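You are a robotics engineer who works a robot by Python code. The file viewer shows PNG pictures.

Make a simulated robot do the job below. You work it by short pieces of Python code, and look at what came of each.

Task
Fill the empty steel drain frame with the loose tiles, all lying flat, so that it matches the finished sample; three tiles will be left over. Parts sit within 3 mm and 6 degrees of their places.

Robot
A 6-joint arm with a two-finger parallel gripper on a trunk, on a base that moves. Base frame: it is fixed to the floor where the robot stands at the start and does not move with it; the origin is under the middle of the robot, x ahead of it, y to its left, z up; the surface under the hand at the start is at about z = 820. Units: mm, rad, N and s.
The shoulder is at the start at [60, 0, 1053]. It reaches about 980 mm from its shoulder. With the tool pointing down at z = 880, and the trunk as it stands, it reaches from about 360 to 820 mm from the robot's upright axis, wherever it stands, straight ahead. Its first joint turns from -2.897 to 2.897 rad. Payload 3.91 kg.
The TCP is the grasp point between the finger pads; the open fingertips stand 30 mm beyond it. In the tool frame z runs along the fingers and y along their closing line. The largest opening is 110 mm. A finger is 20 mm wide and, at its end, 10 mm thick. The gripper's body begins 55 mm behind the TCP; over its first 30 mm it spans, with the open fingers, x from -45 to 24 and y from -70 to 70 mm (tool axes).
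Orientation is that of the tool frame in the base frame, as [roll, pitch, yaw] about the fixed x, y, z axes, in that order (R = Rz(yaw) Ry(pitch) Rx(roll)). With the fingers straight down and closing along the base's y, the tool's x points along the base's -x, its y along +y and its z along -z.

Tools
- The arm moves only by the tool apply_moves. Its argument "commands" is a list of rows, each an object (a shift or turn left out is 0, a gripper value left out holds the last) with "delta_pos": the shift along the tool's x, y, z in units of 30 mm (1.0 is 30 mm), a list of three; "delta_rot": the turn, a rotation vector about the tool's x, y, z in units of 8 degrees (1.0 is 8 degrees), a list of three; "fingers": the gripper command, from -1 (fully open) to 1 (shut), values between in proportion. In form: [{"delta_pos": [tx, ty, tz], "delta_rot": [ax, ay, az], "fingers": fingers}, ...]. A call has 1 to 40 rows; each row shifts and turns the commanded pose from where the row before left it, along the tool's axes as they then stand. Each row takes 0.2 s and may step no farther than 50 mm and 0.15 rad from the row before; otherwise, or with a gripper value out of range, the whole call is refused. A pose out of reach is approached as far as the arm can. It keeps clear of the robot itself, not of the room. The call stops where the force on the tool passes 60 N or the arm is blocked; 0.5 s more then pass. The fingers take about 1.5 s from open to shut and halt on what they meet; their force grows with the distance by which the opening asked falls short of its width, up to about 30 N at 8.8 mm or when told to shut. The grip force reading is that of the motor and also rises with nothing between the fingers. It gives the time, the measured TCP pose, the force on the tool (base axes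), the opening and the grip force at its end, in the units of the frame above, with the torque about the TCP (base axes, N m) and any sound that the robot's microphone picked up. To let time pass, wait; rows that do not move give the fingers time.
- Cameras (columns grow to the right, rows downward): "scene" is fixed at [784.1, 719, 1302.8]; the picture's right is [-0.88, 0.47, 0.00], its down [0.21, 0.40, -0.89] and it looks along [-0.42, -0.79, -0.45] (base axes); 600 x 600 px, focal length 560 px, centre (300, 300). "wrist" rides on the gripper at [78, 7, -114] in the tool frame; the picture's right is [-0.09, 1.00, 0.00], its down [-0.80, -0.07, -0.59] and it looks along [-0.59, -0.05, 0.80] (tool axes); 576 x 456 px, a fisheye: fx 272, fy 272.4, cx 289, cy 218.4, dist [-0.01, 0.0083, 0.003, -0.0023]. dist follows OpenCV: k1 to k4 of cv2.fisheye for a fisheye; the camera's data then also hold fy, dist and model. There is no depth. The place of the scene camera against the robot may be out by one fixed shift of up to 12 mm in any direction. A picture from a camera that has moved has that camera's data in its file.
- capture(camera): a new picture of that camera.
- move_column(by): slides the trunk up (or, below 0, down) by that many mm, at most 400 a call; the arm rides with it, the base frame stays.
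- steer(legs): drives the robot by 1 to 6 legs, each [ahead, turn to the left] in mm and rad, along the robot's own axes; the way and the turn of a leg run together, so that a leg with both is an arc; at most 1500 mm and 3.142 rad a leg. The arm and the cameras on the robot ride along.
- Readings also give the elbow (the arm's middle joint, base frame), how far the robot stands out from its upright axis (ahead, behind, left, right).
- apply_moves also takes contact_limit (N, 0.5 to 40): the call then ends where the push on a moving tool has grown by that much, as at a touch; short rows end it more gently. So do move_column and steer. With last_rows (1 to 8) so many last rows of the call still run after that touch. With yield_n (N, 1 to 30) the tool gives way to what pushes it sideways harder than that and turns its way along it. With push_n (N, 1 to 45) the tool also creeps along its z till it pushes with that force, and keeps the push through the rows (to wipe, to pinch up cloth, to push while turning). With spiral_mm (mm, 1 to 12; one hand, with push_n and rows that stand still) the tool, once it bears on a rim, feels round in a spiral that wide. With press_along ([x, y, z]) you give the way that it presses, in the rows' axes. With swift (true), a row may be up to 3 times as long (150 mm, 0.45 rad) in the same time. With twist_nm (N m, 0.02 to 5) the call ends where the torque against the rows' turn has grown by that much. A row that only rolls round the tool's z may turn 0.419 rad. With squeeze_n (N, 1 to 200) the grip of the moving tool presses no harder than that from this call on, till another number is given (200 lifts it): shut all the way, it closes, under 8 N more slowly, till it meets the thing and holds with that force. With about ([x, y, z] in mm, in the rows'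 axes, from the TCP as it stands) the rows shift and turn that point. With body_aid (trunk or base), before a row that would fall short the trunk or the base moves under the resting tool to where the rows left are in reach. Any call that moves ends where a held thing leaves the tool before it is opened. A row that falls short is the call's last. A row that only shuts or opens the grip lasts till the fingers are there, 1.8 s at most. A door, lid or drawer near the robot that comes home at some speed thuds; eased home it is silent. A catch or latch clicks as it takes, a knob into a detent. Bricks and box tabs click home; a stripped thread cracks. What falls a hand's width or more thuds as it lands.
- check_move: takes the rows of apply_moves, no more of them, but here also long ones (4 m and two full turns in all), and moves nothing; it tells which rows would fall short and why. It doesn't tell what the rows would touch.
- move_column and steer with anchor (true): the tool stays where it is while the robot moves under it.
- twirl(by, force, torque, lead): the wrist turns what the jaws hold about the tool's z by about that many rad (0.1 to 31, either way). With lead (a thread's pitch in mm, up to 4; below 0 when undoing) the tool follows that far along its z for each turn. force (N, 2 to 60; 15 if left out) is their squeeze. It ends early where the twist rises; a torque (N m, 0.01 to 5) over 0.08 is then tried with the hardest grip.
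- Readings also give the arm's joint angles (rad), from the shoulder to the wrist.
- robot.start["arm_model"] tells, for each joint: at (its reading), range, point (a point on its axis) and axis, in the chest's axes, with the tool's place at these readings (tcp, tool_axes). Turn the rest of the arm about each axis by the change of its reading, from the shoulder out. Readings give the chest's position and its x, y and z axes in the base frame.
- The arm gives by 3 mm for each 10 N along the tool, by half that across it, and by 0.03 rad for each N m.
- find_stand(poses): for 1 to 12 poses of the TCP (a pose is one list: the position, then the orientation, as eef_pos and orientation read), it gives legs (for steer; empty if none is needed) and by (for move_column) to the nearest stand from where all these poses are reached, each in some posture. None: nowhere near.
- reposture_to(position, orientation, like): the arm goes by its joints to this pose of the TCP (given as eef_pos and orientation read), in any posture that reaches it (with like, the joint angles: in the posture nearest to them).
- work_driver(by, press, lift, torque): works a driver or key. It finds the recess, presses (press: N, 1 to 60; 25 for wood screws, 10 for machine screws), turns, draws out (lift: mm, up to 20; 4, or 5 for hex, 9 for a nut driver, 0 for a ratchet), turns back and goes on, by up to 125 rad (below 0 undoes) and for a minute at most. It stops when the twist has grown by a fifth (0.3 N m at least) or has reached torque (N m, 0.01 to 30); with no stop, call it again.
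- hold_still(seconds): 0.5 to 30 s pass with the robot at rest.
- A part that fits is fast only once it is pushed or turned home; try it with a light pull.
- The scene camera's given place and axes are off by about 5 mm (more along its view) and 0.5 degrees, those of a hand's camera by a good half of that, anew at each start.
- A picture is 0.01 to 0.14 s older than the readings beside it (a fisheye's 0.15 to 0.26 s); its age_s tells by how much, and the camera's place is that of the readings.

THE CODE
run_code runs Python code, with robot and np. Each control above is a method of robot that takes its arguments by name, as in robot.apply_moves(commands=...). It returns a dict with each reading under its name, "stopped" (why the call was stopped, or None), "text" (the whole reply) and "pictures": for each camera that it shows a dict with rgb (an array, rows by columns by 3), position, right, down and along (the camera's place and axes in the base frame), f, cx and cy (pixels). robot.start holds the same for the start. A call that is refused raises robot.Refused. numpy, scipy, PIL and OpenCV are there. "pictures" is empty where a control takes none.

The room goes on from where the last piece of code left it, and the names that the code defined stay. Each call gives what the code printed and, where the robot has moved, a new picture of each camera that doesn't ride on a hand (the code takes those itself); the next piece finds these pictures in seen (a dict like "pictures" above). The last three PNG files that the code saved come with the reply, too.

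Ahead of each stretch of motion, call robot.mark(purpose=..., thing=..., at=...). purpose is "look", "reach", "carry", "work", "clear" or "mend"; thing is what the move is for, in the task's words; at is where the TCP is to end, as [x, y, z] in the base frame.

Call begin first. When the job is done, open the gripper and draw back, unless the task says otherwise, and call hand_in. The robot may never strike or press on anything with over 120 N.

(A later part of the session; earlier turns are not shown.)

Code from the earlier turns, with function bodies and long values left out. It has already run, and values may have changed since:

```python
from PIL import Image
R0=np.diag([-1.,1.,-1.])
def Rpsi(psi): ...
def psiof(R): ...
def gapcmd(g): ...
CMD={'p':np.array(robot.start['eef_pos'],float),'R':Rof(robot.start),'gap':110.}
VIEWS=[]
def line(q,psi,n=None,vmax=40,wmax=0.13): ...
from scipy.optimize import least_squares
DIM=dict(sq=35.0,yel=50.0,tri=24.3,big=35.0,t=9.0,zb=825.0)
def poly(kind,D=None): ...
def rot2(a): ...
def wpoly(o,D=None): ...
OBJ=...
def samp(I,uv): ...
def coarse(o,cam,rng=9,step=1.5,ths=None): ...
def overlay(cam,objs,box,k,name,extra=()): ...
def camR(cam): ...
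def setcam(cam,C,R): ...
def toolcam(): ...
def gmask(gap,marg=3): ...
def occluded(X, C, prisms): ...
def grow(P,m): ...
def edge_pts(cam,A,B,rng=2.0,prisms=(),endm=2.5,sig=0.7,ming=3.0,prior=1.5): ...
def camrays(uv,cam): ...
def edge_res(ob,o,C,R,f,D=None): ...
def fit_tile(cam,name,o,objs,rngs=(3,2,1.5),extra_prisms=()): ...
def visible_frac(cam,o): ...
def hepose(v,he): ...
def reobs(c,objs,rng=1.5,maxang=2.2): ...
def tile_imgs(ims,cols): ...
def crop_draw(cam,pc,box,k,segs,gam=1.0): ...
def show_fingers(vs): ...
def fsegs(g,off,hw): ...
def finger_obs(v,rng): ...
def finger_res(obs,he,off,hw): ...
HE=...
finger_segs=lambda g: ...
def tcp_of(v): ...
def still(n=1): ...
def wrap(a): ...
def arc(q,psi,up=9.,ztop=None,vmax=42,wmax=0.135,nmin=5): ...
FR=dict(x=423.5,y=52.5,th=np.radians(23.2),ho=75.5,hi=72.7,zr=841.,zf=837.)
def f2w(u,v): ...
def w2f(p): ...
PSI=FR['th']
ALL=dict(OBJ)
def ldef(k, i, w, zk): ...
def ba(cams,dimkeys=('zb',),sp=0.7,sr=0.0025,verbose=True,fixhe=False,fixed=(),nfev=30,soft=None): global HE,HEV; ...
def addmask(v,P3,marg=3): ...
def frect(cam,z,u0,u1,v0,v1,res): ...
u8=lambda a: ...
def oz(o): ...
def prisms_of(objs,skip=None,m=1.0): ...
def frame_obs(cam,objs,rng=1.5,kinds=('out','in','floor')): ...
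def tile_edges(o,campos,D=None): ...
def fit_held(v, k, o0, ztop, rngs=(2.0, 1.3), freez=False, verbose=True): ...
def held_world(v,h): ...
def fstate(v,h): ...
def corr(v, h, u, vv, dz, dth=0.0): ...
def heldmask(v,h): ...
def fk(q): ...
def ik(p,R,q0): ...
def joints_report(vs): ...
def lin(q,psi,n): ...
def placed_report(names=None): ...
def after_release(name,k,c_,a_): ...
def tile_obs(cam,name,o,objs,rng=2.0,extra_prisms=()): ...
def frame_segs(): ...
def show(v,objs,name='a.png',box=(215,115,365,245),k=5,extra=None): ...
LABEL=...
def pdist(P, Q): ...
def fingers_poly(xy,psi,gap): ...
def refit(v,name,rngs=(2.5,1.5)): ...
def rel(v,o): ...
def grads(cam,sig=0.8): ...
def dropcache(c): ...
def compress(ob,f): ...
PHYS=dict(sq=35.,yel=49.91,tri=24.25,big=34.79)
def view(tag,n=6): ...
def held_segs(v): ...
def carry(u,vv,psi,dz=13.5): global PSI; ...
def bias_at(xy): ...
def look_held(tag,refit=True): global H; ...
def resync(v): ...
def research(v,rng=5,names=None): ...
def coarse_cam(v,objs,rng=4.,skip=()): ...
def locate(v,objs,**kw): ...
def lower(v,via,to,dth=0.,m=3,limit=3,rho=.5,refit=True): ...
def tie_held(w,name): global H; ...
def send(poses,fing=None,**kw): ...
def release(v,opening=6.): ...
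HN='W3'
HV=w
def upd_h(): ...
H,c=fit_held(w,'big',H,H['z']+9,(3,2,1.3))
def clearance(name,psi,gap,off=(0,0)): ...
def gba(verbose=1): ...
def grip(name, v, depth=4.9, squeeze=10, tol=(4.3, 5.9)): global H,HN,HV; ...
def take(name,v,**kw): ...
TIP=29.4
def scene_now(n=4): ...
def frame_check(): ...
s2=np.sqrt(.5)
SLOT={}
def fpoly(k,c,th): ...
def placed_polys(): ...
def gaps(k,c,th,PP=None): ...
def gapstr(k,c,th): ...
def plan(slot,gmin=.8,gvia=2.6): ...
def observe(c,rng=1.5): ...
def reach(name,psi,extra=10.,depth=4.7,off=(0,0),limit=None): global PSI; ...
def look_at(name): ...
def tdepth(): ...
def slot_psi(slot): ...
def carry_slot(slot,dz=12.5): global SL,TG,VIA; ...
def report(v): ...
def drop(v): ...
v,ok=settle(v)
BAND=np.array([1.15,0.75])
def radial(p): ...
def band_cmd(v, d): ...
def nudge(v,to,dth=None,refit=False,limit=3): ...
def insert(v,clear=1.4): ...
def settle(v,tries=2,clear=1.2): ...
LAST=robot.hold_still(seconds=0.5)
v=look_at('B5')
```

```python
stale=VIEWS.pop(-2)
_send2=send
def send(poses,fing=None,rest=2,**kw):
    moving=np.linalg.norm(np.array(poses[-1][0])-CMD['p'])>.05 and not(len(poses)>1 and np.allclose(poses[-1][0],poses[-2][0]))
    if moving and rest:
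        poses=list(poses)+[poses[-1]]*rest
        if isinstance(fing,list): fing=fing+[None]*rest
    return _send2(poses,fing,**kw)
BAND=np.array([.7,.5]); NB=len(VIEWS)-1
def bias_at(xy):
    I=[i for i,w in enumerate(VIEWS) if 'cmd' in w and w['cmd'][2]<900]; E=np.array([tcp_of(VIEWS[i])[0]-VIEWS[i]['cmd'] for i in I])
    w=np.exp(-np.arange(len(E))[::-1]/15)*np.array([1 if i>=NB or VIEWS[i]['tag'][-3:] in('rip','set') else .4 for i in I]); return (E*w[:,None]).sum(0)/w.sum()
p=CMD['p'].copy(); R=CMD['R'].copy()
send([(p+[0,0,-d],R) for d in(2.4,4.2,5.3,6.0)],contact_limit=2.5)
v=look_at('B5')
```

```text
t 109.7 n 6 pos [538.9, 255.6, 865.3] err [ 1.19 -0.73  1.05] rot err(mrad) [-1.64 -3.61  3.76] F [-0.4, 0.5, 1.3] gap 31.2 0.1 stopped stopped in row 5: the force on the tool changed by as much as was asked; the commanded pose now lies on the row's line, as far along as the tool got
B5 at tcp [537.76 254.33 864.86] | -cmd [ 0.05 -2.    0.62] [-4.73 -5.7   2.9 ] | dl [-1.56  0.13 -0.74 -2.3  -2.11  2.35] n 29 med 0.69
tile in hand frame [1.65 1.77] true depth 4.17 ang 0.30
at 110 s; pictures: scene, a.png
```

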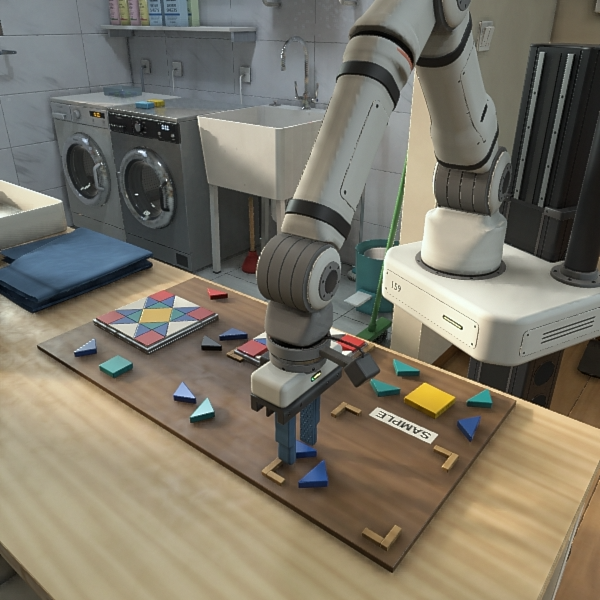

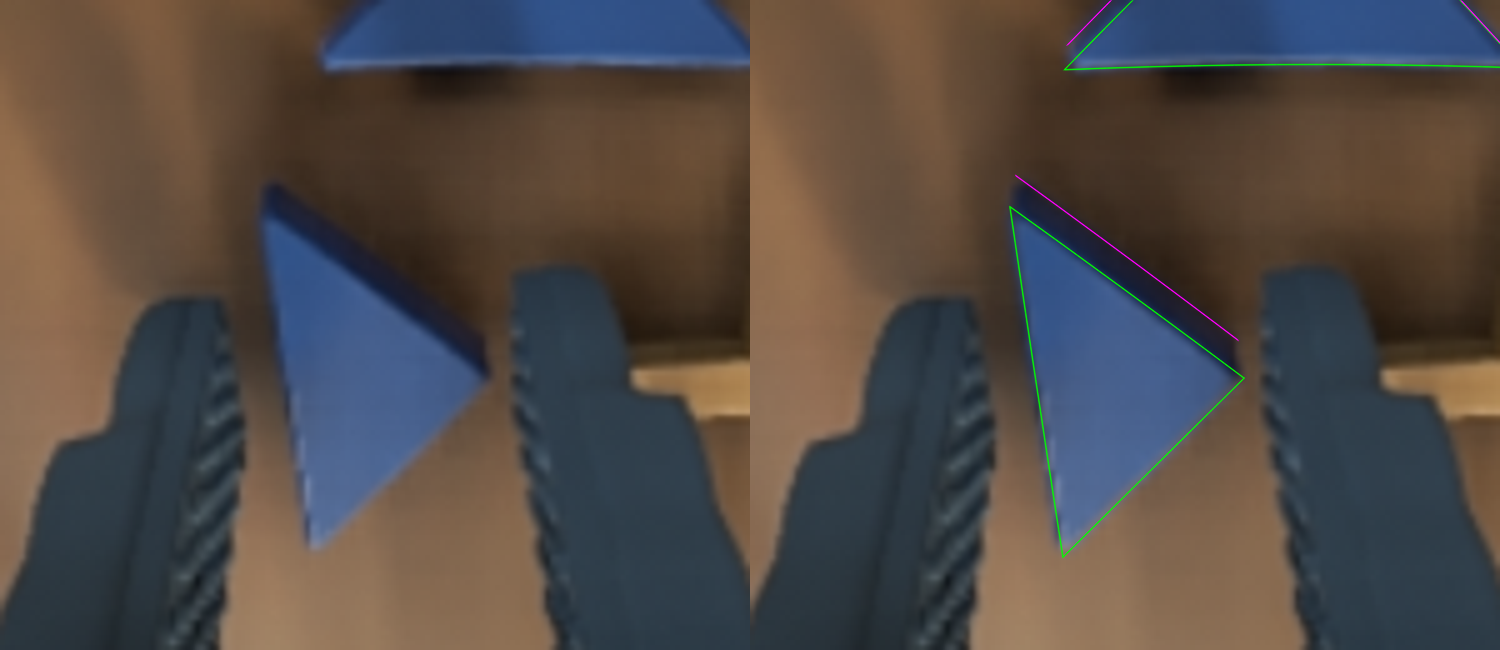

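```python
Hm=CMD['R']@R0; p=CMD['p'].copy(); R=CMD['R'].copy()
send([(p+Hm@[0,-.9,0],R),(p+Hm@[0,-1.8,0],R),(p+Hm@[0,-1.8,-.2],R),(p+Hm@[0,-1.8,-.7],R)],gapcmd(27),rest=0)
VIEWS[-1]['objs']=dict(OBJ)
if take('B5',v,tol=(3.5,6)): v=carry_slot('B-+')
```

```text
t 111.3 n 4 pos [536.3, 253.7, 865.6] err [ 0.22 -1.88  2.05] rot err(mrad) [-1.79 -8.08  2.77] F [-0.9, -0.7, 2.8] gap 28.5 0.0 stopped None
true depth 4.17
t 112.4 n 1 pos [537.7, 255.8, 864.2] err [1.62 0.22 0.65] rot err(mrad) [-6.95  0.76  3.75] F [0.0, -0.1, -0.3] gap 23.5 8.3 stopped None
B5 grip tcp [537.04 254.25 863.66] | -cmd [ 0.97 -1.33  0.11] [-8.28  1.73  1.84] | dl [-1.07  1.29 -0.22 -0.8  -0.15  0.71] n 25 med 0.83
held [  1.95   0.49   0.09 -23.98] [(0, 'top', 66, -0.04), (1, 'top', 46, -0.02), (2, 'top', 53, -0.54), (2, 'bot', 50, 0.06)]
depth tied 6.02 tcp-cmd [ 0.98 -1.41  0.13] dl [-1.09  1.13 -0.15 -0.16 -0.25  0.94]
held ok True true depth 5.42
B-+ target [-45.8   27.46] off nominal [-0.72  0.53] {'R3p': 0.79, 'W4p': 0.79, 'wall': 1.29} | via [ 4.22 -1.74] {'R3p': 2.54, 'W4p': 2.54}
psi -21.549152759345255
t 115.3 n 14 pos [375.2, 61.1, 881.0] err [ 1.44 -0.95  0.18] rot err(mrad) [-2.39 -4.43 -1.49] F [-0.5, 0.6, -0.4] gap 23.5 7.9 stopped None
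B5 over tcp [375.39  60.6  880.88] | -cmd [ 1.63 -1.45  0.06] [-5.78 -7.64 -0.49] | dl [ 0.06  0.4  -0.36 -2.14 -1.3  -0.13] n 26 med 0.61
held [  1.87   0.36  -0.07 -23.98] [(0, 'top', 59, -0.81), (1, 'top', 46, -0.03), (2, 'top', 53, 0.01), (2, 'bot', 50, -0.06)]
STATE u,v,dz,ang [-40.46  25.19  12.92  -0.15]
at 115 s; pictures: scene, b.png, a.png
```

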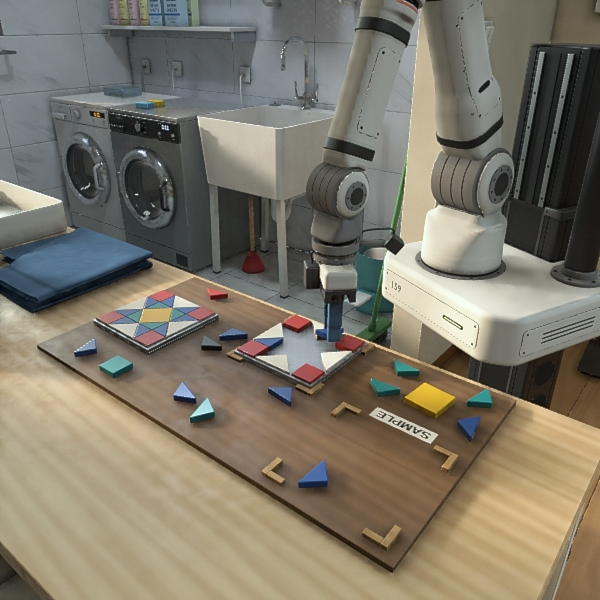

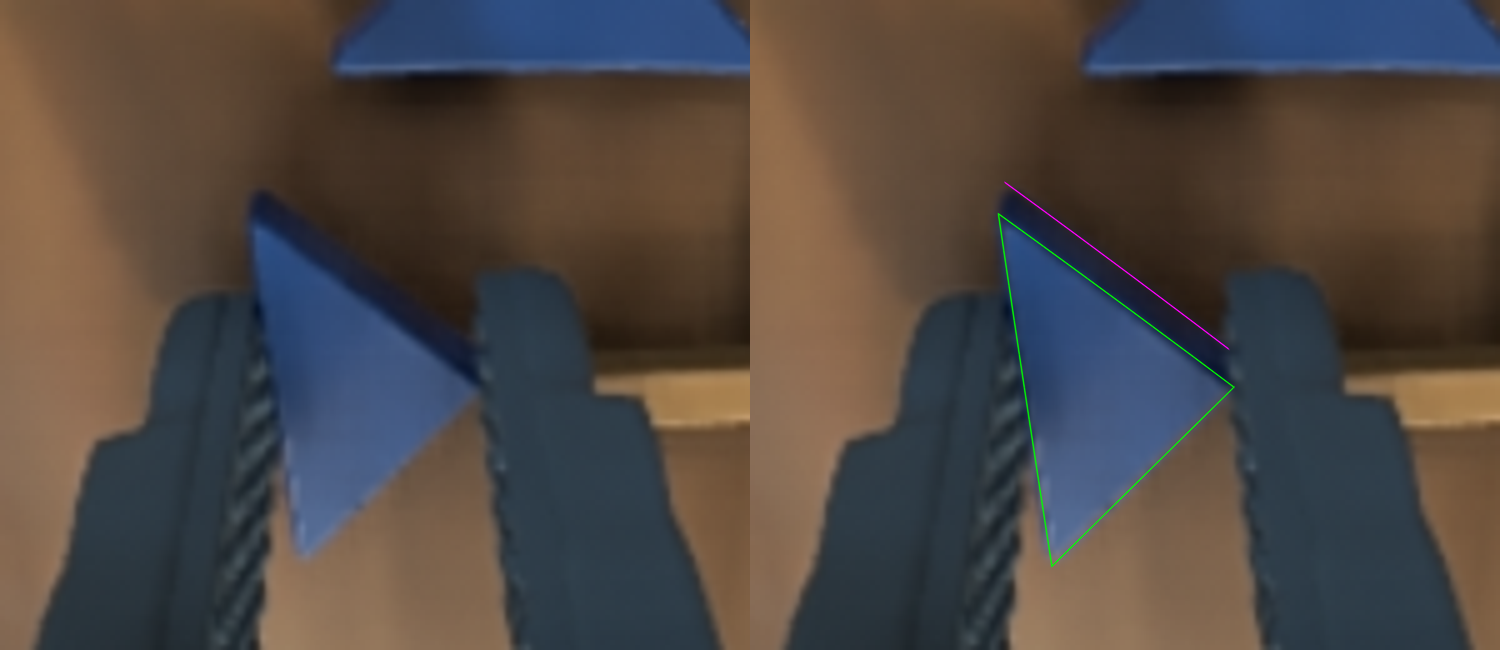

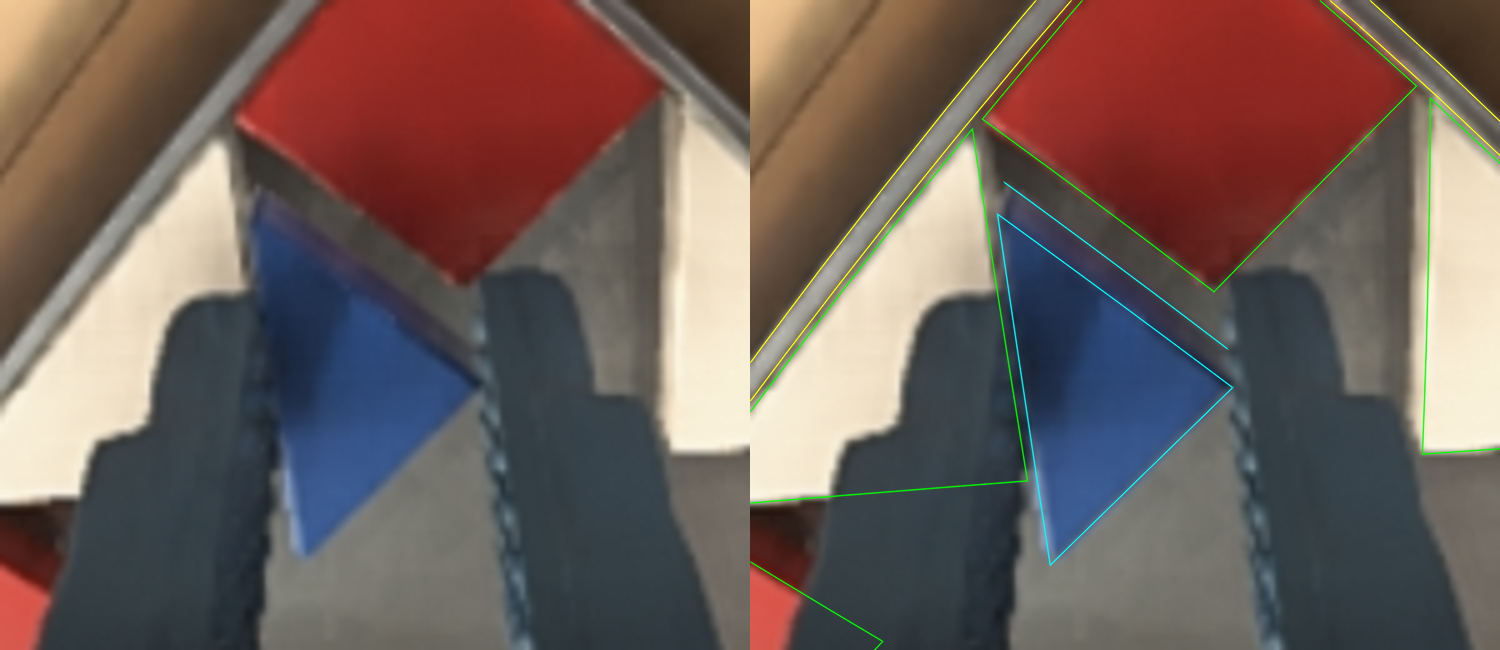

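```python
v=insert(v); v,ok=settle(v)
if ok: Image.open('a.png').save('c.png'); v=drop(v)
```

```text
t 117.3 n 9 pos [370.0, 61.0, 875.5] err [ 2.04 -1.23  0.52] rot err(mrad) [-4.03 -5.94  3.82] F [-0.2, 0.2, -0.4] gap 23.5 8.1 stopped None
B5 in tcp [369.5   60.98 876.49] | -cmd [ 1.54 -1.25  1.51] [-8.6  -7.67  6.67] | dl [ 0.72  0.38  0.54 -5.37 -1.65  0.24] n 32 med 0.70
held [  1.53   0.52   0.47 -23.97] [(0, 'top', 64, 0.11), (1, 'top', 46, 0.01), (2, 'top', 51, -0.17), (2, 'bot', 50, 0.13)]
STATE u,v,dz,ang [-45.75  27.74   8.55   0.41]
to target [-0.04 -0.28] off nominal [-0.68  0.81] ang 0.41 tips over tops 3.12 {'R3p': 0.55, 'W4p': 0.9, 'wall': 1.28}
t 118.3 n 4 pos [369.3, 59.5, 874.6] err [ 1.04 -2.34  0.78] rot err(mrad) [-4.38 -6.88  5.82] F [0.4, 0.4, -1.1] gap 23.5 8.3 stopped None
B5 in tcp [370.43  59.65 874.94] | -cmd [ 2.17 -2.19  1.11] [-8.21 -8.06  5.5 ] | dl [-0.05  1.1   0.58 -3.9  -2.72  1.67] n 30 med 0.72
held [  1.84   0.25   0.32 -23.96] [(0, 'top', 64, -0.03), (1, 'top', 46, -0.0), (2, 'top', 51, -0.41), (2, 'bot', 15, 0.18)]
STATE u,v,dz,ang [-45.38  26.14   7.03   0.35]
to target [-0.41  1.31] off nominal [-0.31 -0.78] ang 0.35 tips over tops 1.60 {'R3p': 2.15, 'W4p': 0.05, 'wall': 1.66}
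settled True
t 118.9 n 1 pos [369.4, 59.5, 874.4] err [ 1.14 -2.34  0.58] rot err(mrad) [-4.38 -6.88  5.82] F [-0.9, 0.2, -0.5] gap 29.2 0.0 stopped None
B5p [-44.79  26.13] 0.56 sd [0.13 0.14 0.39]
[(0, 'top', 19, 0.05), (1, 'top', 44, 0.06), (2, 'top', 51, 0.2)]
rms 1.11 med 0.54 5582 it 15 HE [-0.03 -1.88  2.9   4.48 -1.1   3.12] sd [0. 0. 0. 0. 0. 0.] [  78.2     6.85 -110.05]
{'zb': (830.67, 0.13), 'ho': (75.25, 0.03), 'hi': (72.18, 0.04), 'zr': (839.67, 0.13), 'zf': (834.85, 0.13)} F [424.79  53.13  23.54]
R1p [ 54.7  -54.63] 0.04 sd [0.13 0.12 0.09]
R2p [54.5  54.45] 0.13 sd [0.12 0.12 0.08]
R3p [-54.38  54.37] 0.20 sd [0.12 0.12 0.08]
R4p [-53.75 -53.09] -0.17 sd [0.13 0.12 0.1 ]
W1p [  0.3 -54.8] -0.39 sd [0.14 0.14 0.13]
W3p [-0.04 54.51] 0.05 sd [0.12 0.12 0.06]
W2p [54.57 -0.44] 0.19 sd [0.13 0.13 0.08]
W4p [-54.54   0.51] 0.04 sd [0.13 0.14 0.09]
B2p [ 27.88 -44.77] -0.42 sd [0.18 0.18 0.44]
B5p [-44.79  26.13] 0.54 sd [0.18 0.18 0.39]
LIES off nominal [ 0.28 -0.8 ] to target [-1.    1.33]
at 119 s; pictures: scene, c.png, a.png
```

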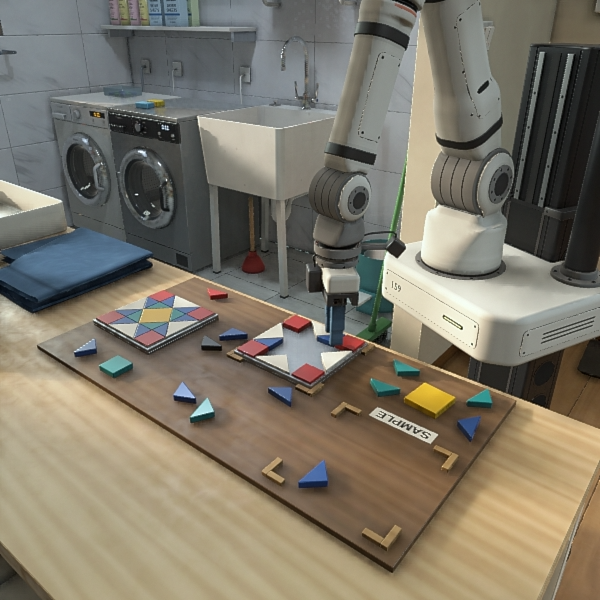

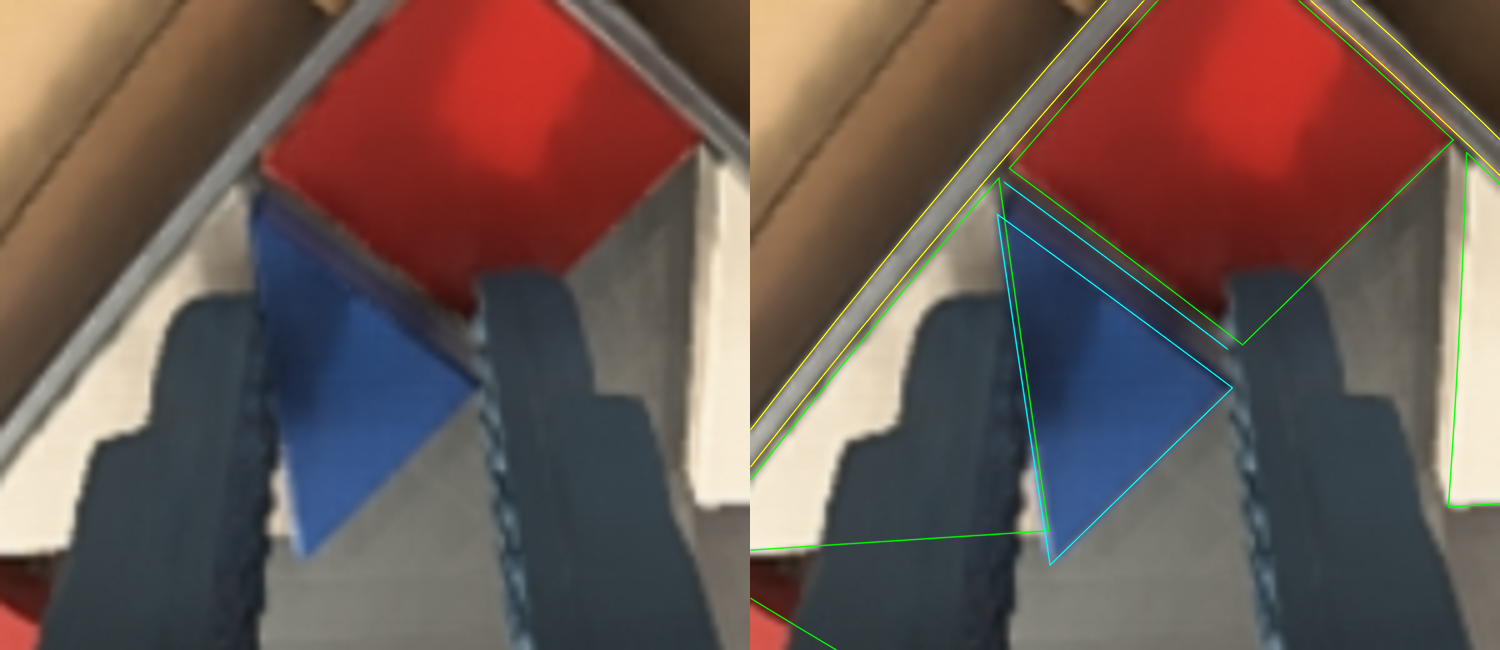

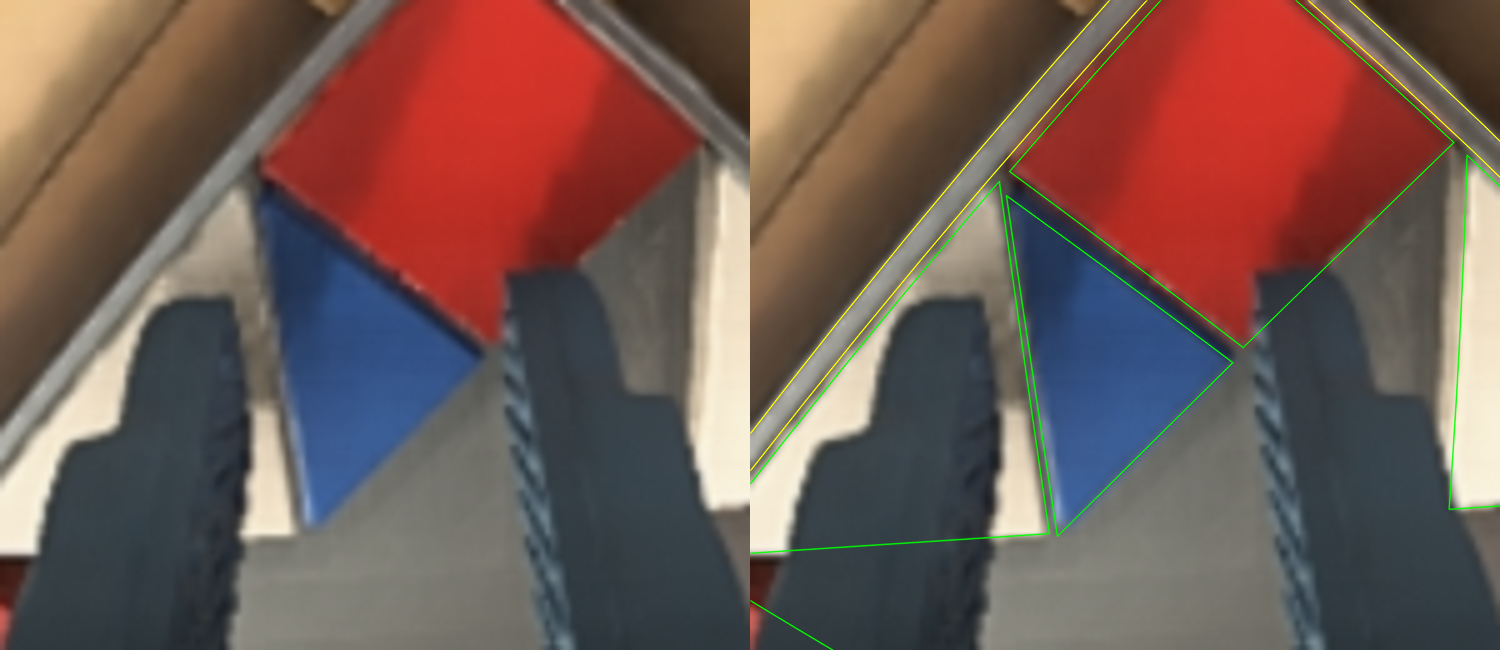

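```python
def band_cmd(v,d):
    Q=radial(CMD['p']); e=Q.T@(tcp_of(v)[0]-CMD['p']-bias_at(0))[:2]; dl=Q.T@d; w=np.clip((np.abs(dl)-.35)/.5,0,1)
    return Q@(dl+.5*w*np.clip(e+BAND*np.sign(dl),-1.5,1.5))
def reach(name,psi,extra=10.,depth=4.7,off=(0,0),hover=False):
    global PSI
    o=OBJ[name]; g=DIM[o['k']]+extra; b=bias_at(0); print('clearance',clearance(name,psi,g,off),'bias',b); xy=np.array([o['x'],o['y']])+rot2(psi)@off; q=np.r_[xy,DIM['zb']+9-depth+TIP]-b
    robot.mark(purpose='reach',thing=LABEL[name[0]],at=[round(xy[0]),round(xy[1]),round(DIM['zb']+9-depth+TIP)])
    P=arc(q+[0,0,15],psi)+[(q+[0,0,d],Rpsi(psi)) for d in((8,) if hover else (7,2,0))]; send(P,[None]+[gapcmd(g)]*(len(P)-1)); PSI=psi
    return look_at(name)
v=reach('B3',wrap(OBJ['B3']['th']-np.pi),extra=8,off=(0,2.0),hover=True)
```

```text
clearance [(-3.1, 'block1'), (3.3, 'frame')] bias [ 1.07 -1.73 -0.07]
t 122.1 n 15 pos [502.6, 143.8, 871.8] err [ 1.88 -3.08 -0.65] rot err(mrad) [-0.7  -8.13  2.6 ] F [-0.2, 0.3, 0.2] gap 31.7 0.1 stopped None
B3 at tcp [502.34 144.22 872.63] | -cmd [ 1.62 -2.66  0.18] [-0.06 -7.35  3.05] | dl [ 1.17 -0.6  -0.6   0.62  0.4  -1.38] n 33 med 0.46
tile in hand frame [-1.13 -2.48] true depth -3.53 ang 179.81
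at 122 s; pictures: scene, a.png
```

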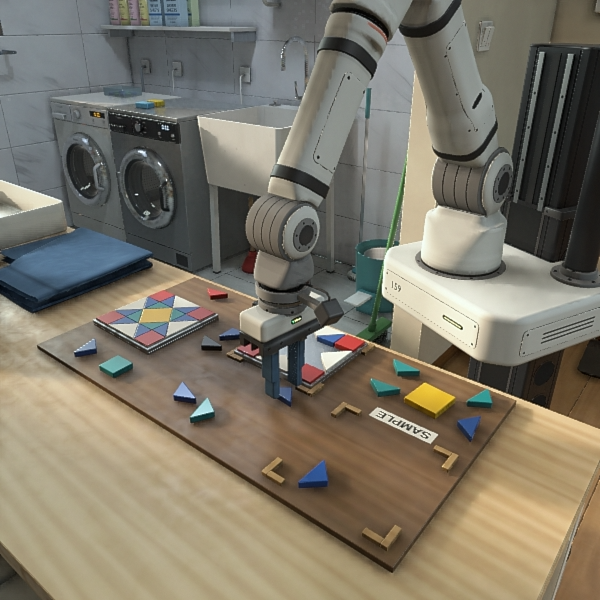

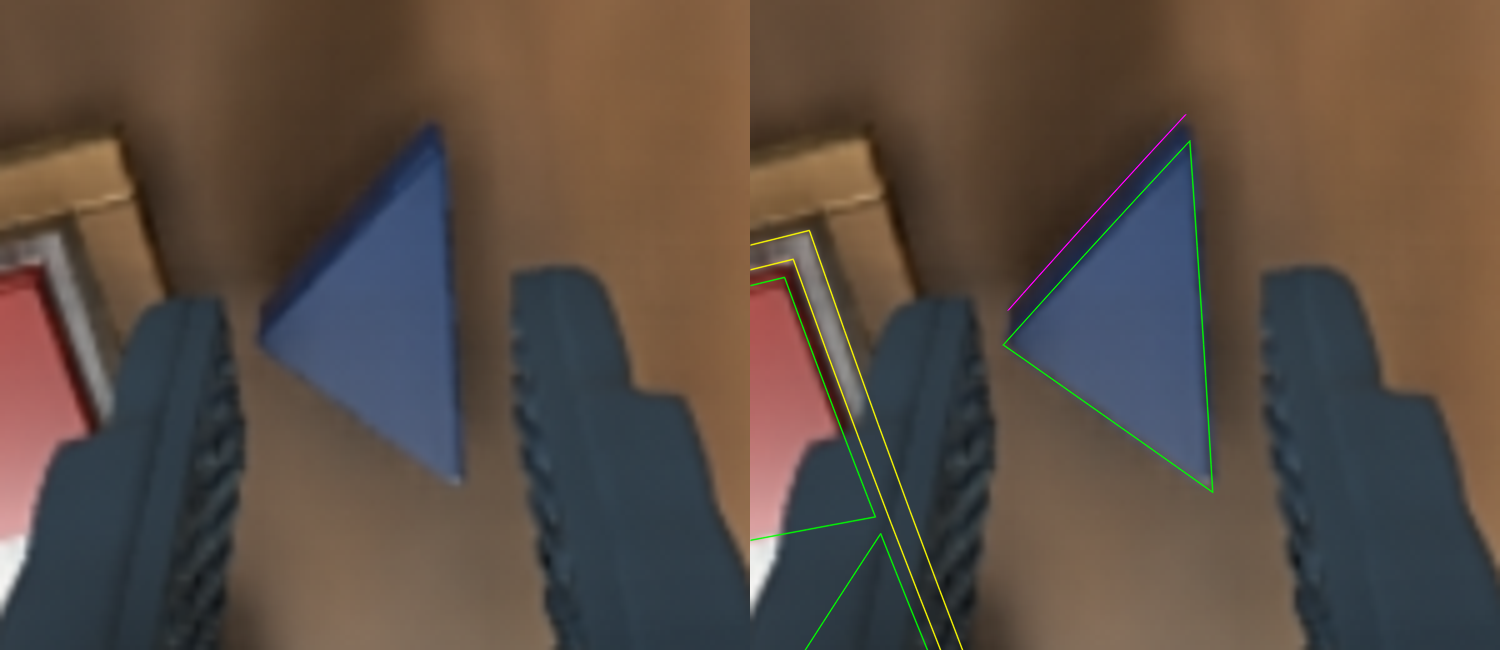

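```python
Hm=CMD['R']@R0; p=CMD['p'].copy(); R=CMD['R'].copy()
send([(p+Hm@d,R) for d in([-.5,-.4,-3],[-.8,-.4,-5.5],[-.8,.8,-6.5],[-.8,2.6,-6.8],[-.8,3.2,-7.6],[-.8,3.2,-8.2])],contact_limit=3)
OBJ['B3']=ALL['B3b']=dict(OBJ['B3']); OBJ['B3b']=OBJ.pop('B3'); o=OBJ['B3b']; d=(Hm@[0,1.5,0]); o['x']+=d[0]; o['y']+=d[1]
v=view('B3 at'); locate(v,OBJ,skip=('B3b',))
for rng in(3,2,1.3): observe(v,rng); gba(0)
d,a=rel(v,o); print(d[:2],d[2]+TIP,np.degrees(a)); show(v,OBJ)
```

```text
t 123.9 n 8 pos [505.3, 146.6, 864.5] err [ 1.74 -1.95  0.25] rot err(mrad) [-0.7  -8.13  2.6 ] F [1.3, 0.3, 0.3] gap 31.7 0.1 stopped None
B3 at tcp [504.98 146.03 865.54] | -cmd [ 1.42 -2.53  1.29] [-0.22 -7.83  3.86] | dl [ 0.79 -0.19  0.6   1.37  0.54  0.75] n 28 med 0.48
[-0.05 -3.85] 3.5642120951513228 -179.49113297117833
at 124 s; pictures: scene, a.png
```

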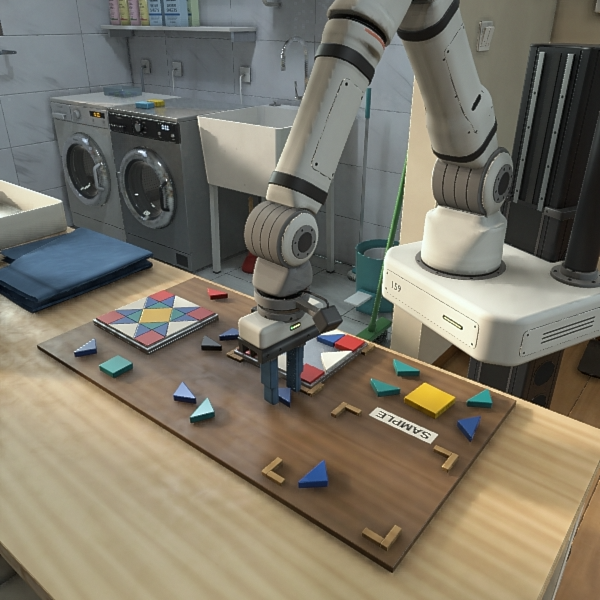

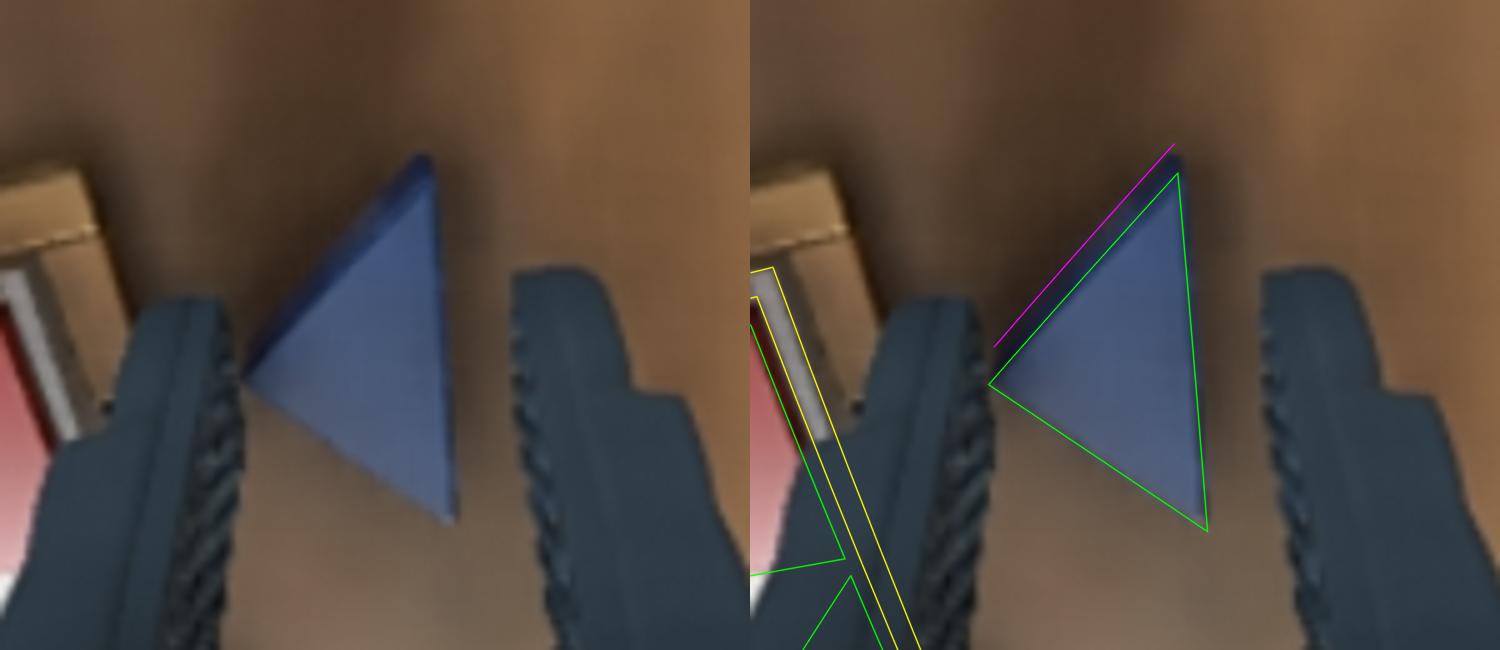

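```python
def grip(name,v,depth=4.8,squeeze=10,tol=(4.2,5.5),key=None):
    global H,HN,HV
    key=key or name; o=OBJ[key]; d,a=rel(v,o); dd=d[2]+TIP; print('true depth %.2f'%dd)
    if not(tol[0]<dd<tol[1] and abs(d[0])<4.5):
        mv=np.array([d[0]*.8*(abs(d[0])>2.5),0,(dd-depth)]); n=int(np.clip(np.ceil(abs(mv[2])/.8),2,4)); P=lin(CMD['p']+(CMD['R']@R0)@mv,psiof(CMD['R']),n)
        send(P+[P[-1]]*2,[gapcmd(DIM[o['k']]+4)]*n+[None,1.0],rest=0,squeeze_n=squeeze); d[0]-=mv[0]
    else: send(still(1),1.0,squeeze_n=squeeze)
    OBJ.pop(key); w=view(name+' grip'); tri_=o['k'] in('tri','big')
    h=dict(k=o['k'],x=d[0],y=0.,th=np.round(a/np.pi)*np.pi if tri_ else 0.,z=-34.); heldmask(w,h); locate(w,OBJ); gba(0); observe(w,1.3); gba(0)
    zt=DIM['zb']+9-tcp_of(w)[0][2]; h['x']=rel(w,o)[0][0]
    H,c=fit_held(w,o['k'],h,zt,(3.,2.,1.3),verbose=False); HN=name; HV=w
    show(c,{'h':H},'b.png'); return w
def take(name,v,**kw):
    w=grip(name,v,**kw); tie_held(w,name); ok=abs(LAST['finger_gap']-PHYS[H['k']]+.5)<1.5 and 3.9<tdepth()<6.3; print('held ok',ok,'true depth %.2f'%tdepth()); return ok
if take('B3',v,key='B3b'): v=carry_slot('B+-')
```

```text
true depth 3.56
t 125.3 n 4 pos [505.4, 146.9, 863.7] err [ 1.84 -1.65  0.69] rot err(mrad) [-2.23 -6.5   4.6 ] F [0.0, -0.1, 1.0] gap 23.4 8.6 stopped None
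B3 grip tcp [505.31 146.04 863.88] | -cmd [ 1.74 -2.51  0.87] [-0.45 -7.14  3.57] | dl [ 0.32 -0.24 -0.37 -0.08  0.57  0.57] n 30 med 0.59
held [  -0.16   -0.53 -180.17  -24.2 ] [(0, 'top', 67, -0.39), (1, 'top', 50, -1.22), (1, 'bot', 50, -0.06), (2, 'top', 47, -0.59)]
depth tied 5.80 tcp-cmd [ 1.73 -2.54  0.87] dl [ 0.3  -0.31 -0.34  0.31  0.43  0.53]
held ok True true depth 5.20
B+- target [ 45.88 -27.47] off nominal [ 0.8  -0.54] {'R1p': 1.07, 'W2p': 0.79, 'B2p': 0.79, 'wall': 1.21} | via [0.04 0.15] {'R1p': 1.22, 'W2p': 0.66, 'B2p': 0.84, 'wall': 1.17}
psi -21.282757767213845
t 128.4 n 15 pos [478.0, 46.7, 880.0] err [ 1.08 -2.1  -0.47] rot err(mrad) [-6.3  -0.78  4.85] F [0.7, 0.2, 0.4] gap 23.4 8.2 stopped None
B3 over tcp [477.38  46.5  880.72] | -cmd [ 0.46 -2.3   0.25] [-6.3  -2.89  2.56] | dl [-0.99  0.01  0.5  -2.    0.3   0.51] n 33 med 0.75
held [  -0.67   -0.3  -181.22  -24.21] [(0, 'top', 67, 0.39), (1, 'top', 52, 0.13), (1, 'bot', 50, 0.04), (2, 'top', 47, 0.11)]
STATE u,v,dz,ang [ 44.9  -27.1   12.62  -0.9 ]
at 128 s; pictures: scene, b.png, a.png
```

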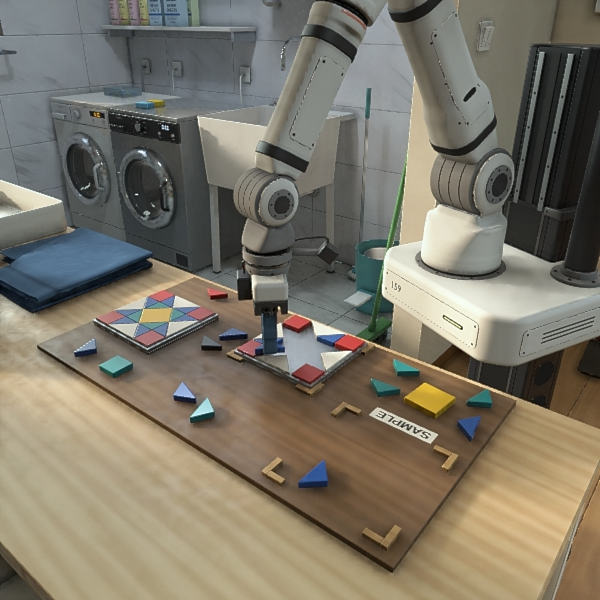

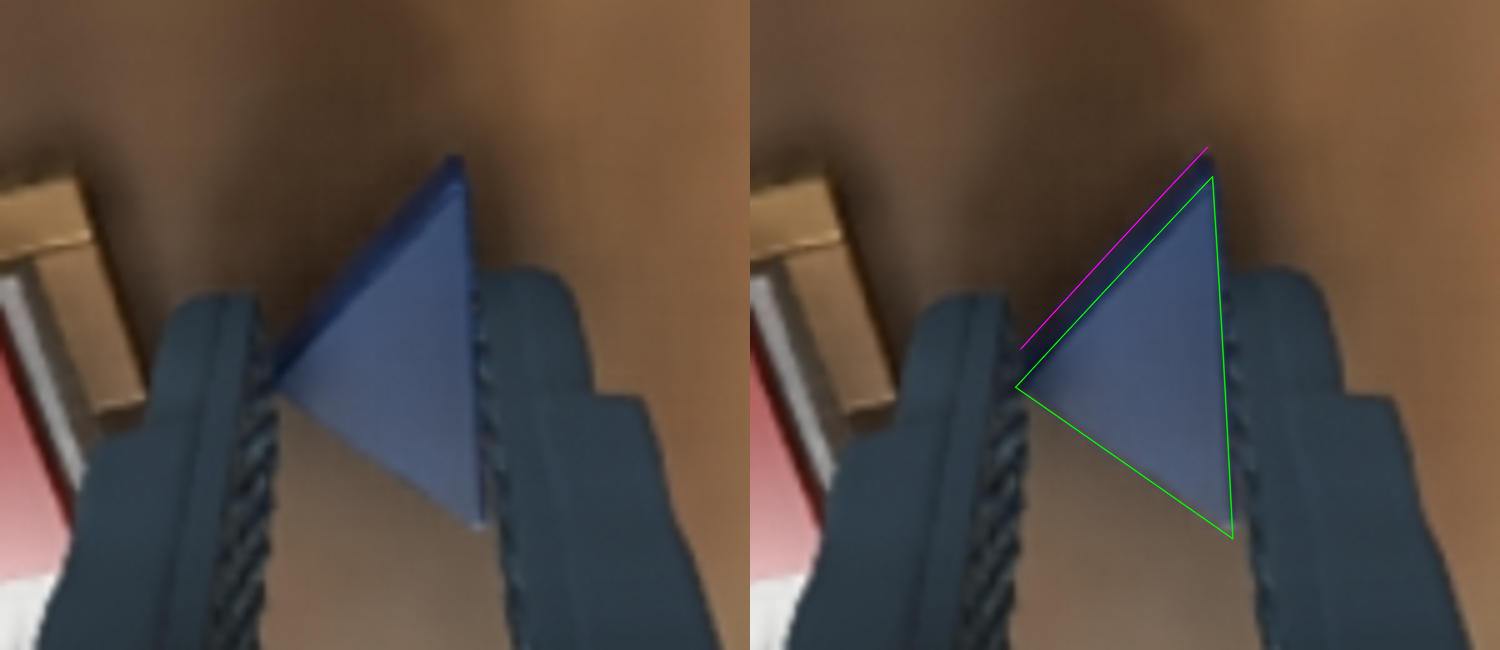

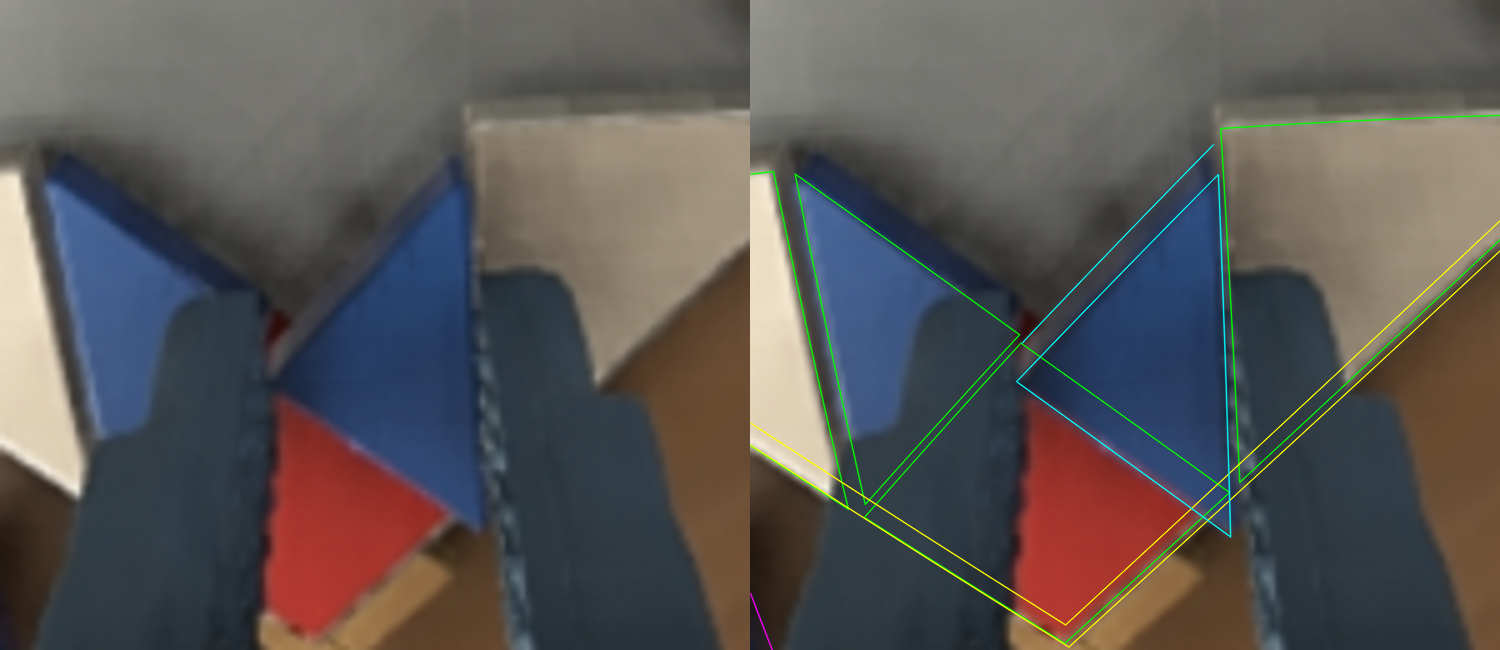

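```python
def fit_held(v,k,o0,ztop,rngs=(2.,1.3),freez=False,verbose=True):
    c=dict(v); setcam(c,R0@HE['p'],R0@HE['R']); c['mask']=gmask(v['gap']+3.5,0); o=dict(o0,k=k,z=ztop-DIM['t']); C=c['position']; R=camR(c)
    tri_=k in('tri','big'); th0=np.round(o['th']/np.pi)*np.pi if tri_ else 0.; y0=.3*np.cos(th0) if tri_ else 0.
    for rng in rngs:
        obs=[compress(b,272) for b in tile_obs(c,'h',o,{},rng)]; x0=np.array([o['x'],y0,th0,o['z']])
        fun=lambda x:np.concatenate([edge_res(b,dict(o,x=x[0],y=x[1],th=x[2],z=x[3]),C,R,272)/np.hypot(b['sig'],.2) for b in obs]+[(x-x0)/[3,.15,np.radians(.3),3 if freez else .001]])
        s=least_squares(fun,[o['x'],o['y'],o['th'],o['z']],loss='soft_l1',f_scale=2,x_scale=[1,1,.02,1]); o.update(x=s.x[0],y=s.x[1],th=s.x[2],z=s.x[3])
    if verbose: print('held',np.array([o['x'],o['y'],np.degrees(o['th']),o['z']+DIM['t']]),[(b['i'],b['w'],b['n'],round(float(edge_res(b,o,C,R,272).mean()),2)) for b in obs])
    return o,c
h1,c1=fit_held(HV,'tri',H,H['z']+9); h2,c2=fit_held(v,'tri',H,H['z']+9)
H=dict(h2,**{k:(h1[k]+h2[k])/2 for k in('x','y','th')}); segs=[(A,B) for i,w_,A,B,f in tile_edges(H,c1['position'])]
box=(260,138,320,228); Image.fromarray(np.hstack([crop_draw(u,c1,box,10,s,.75) for u,s in((HV,segs),(v,[]),(v,segs))])).save('a.png')
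def plan(slot,gmin=.8,gvia=2.5):
    S=SLOT[slot]; c0=S['c']+S['pref']; P0=fpoly(S['k'],S['c'],S['th']); PP={n:Q for n,Q in placed_polys().items() if pdist(P0,Q)<9}
    t=least_squares(lambda c:np.r_[c-c0,[3*max(0,(gmin if n!='wall' else gmin*.6)-x) for n,x in gaps(S['k'],c,S['th'],PP).items()]],c0+.01).x
    G=np.arange(-7,7.1,.35); best=None
    for d in sorted(((a,b) for a in G for b in G),key=lambda d:np.hypot(*d)):
        g=min(gaps(S['k'],t+d,S['th'],PP).values()); sc=min(g,gvia)-.1*np.hypot(*d)
        if best is None or sc>best[0]: best=(sc,np.array(d))
        if g>=gvia: break
    via=t+best[1]; print(slot,'target',t,'off nominal',t-S['c'],gapstr(S['k'],t,S['th']),'| via',via-t,gapstr(S['k'],via,S['th']),'| path min %.2f'%min(min(gaps(S['k'],t+best[1]*s,S['th'],PP).values()) for s in np.linspace(0,1,15))); return t,via
TG,VIA=plan(SL); report(v)
```

```text
held [  -0.22   -0.41 -180.04  -24.21] [(0, 'top', 67, -0.59), (1, 'top', 49, -1.18), (1, 'bot', 50, -0.02), (2, 'top', 47, -0.37)]
held [  -0.49   -0.28 -180.38  -24.21] [(0, 'top', 64, 0.38), (1, 'top', 52, 0.16), (1, 'bot', 50, 0.07), (2, 'top', 47, 0.13)]
B+- target [ 45.88 -27.47] off nominal [ 0.8  -0.54] {'R1p': 1.08, 'W2p': 0.79, 'B2p': 0.8, 'wall': 1.21} | via [-4.9   2.45] {'R1p': 3.53, 'W2p': 2.52, 'B2p': 2.64} | path min 0.45
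to target [ 0.79 -0.11] off nominal [ 0.02 -0.43] ang 0.11 tips over tops 7.42 {'R1p': 1.19, 'W2p': 1.32, 'B2p': 0.31, 'wall': 1.98}
at 128 s; pictures: a.png
```

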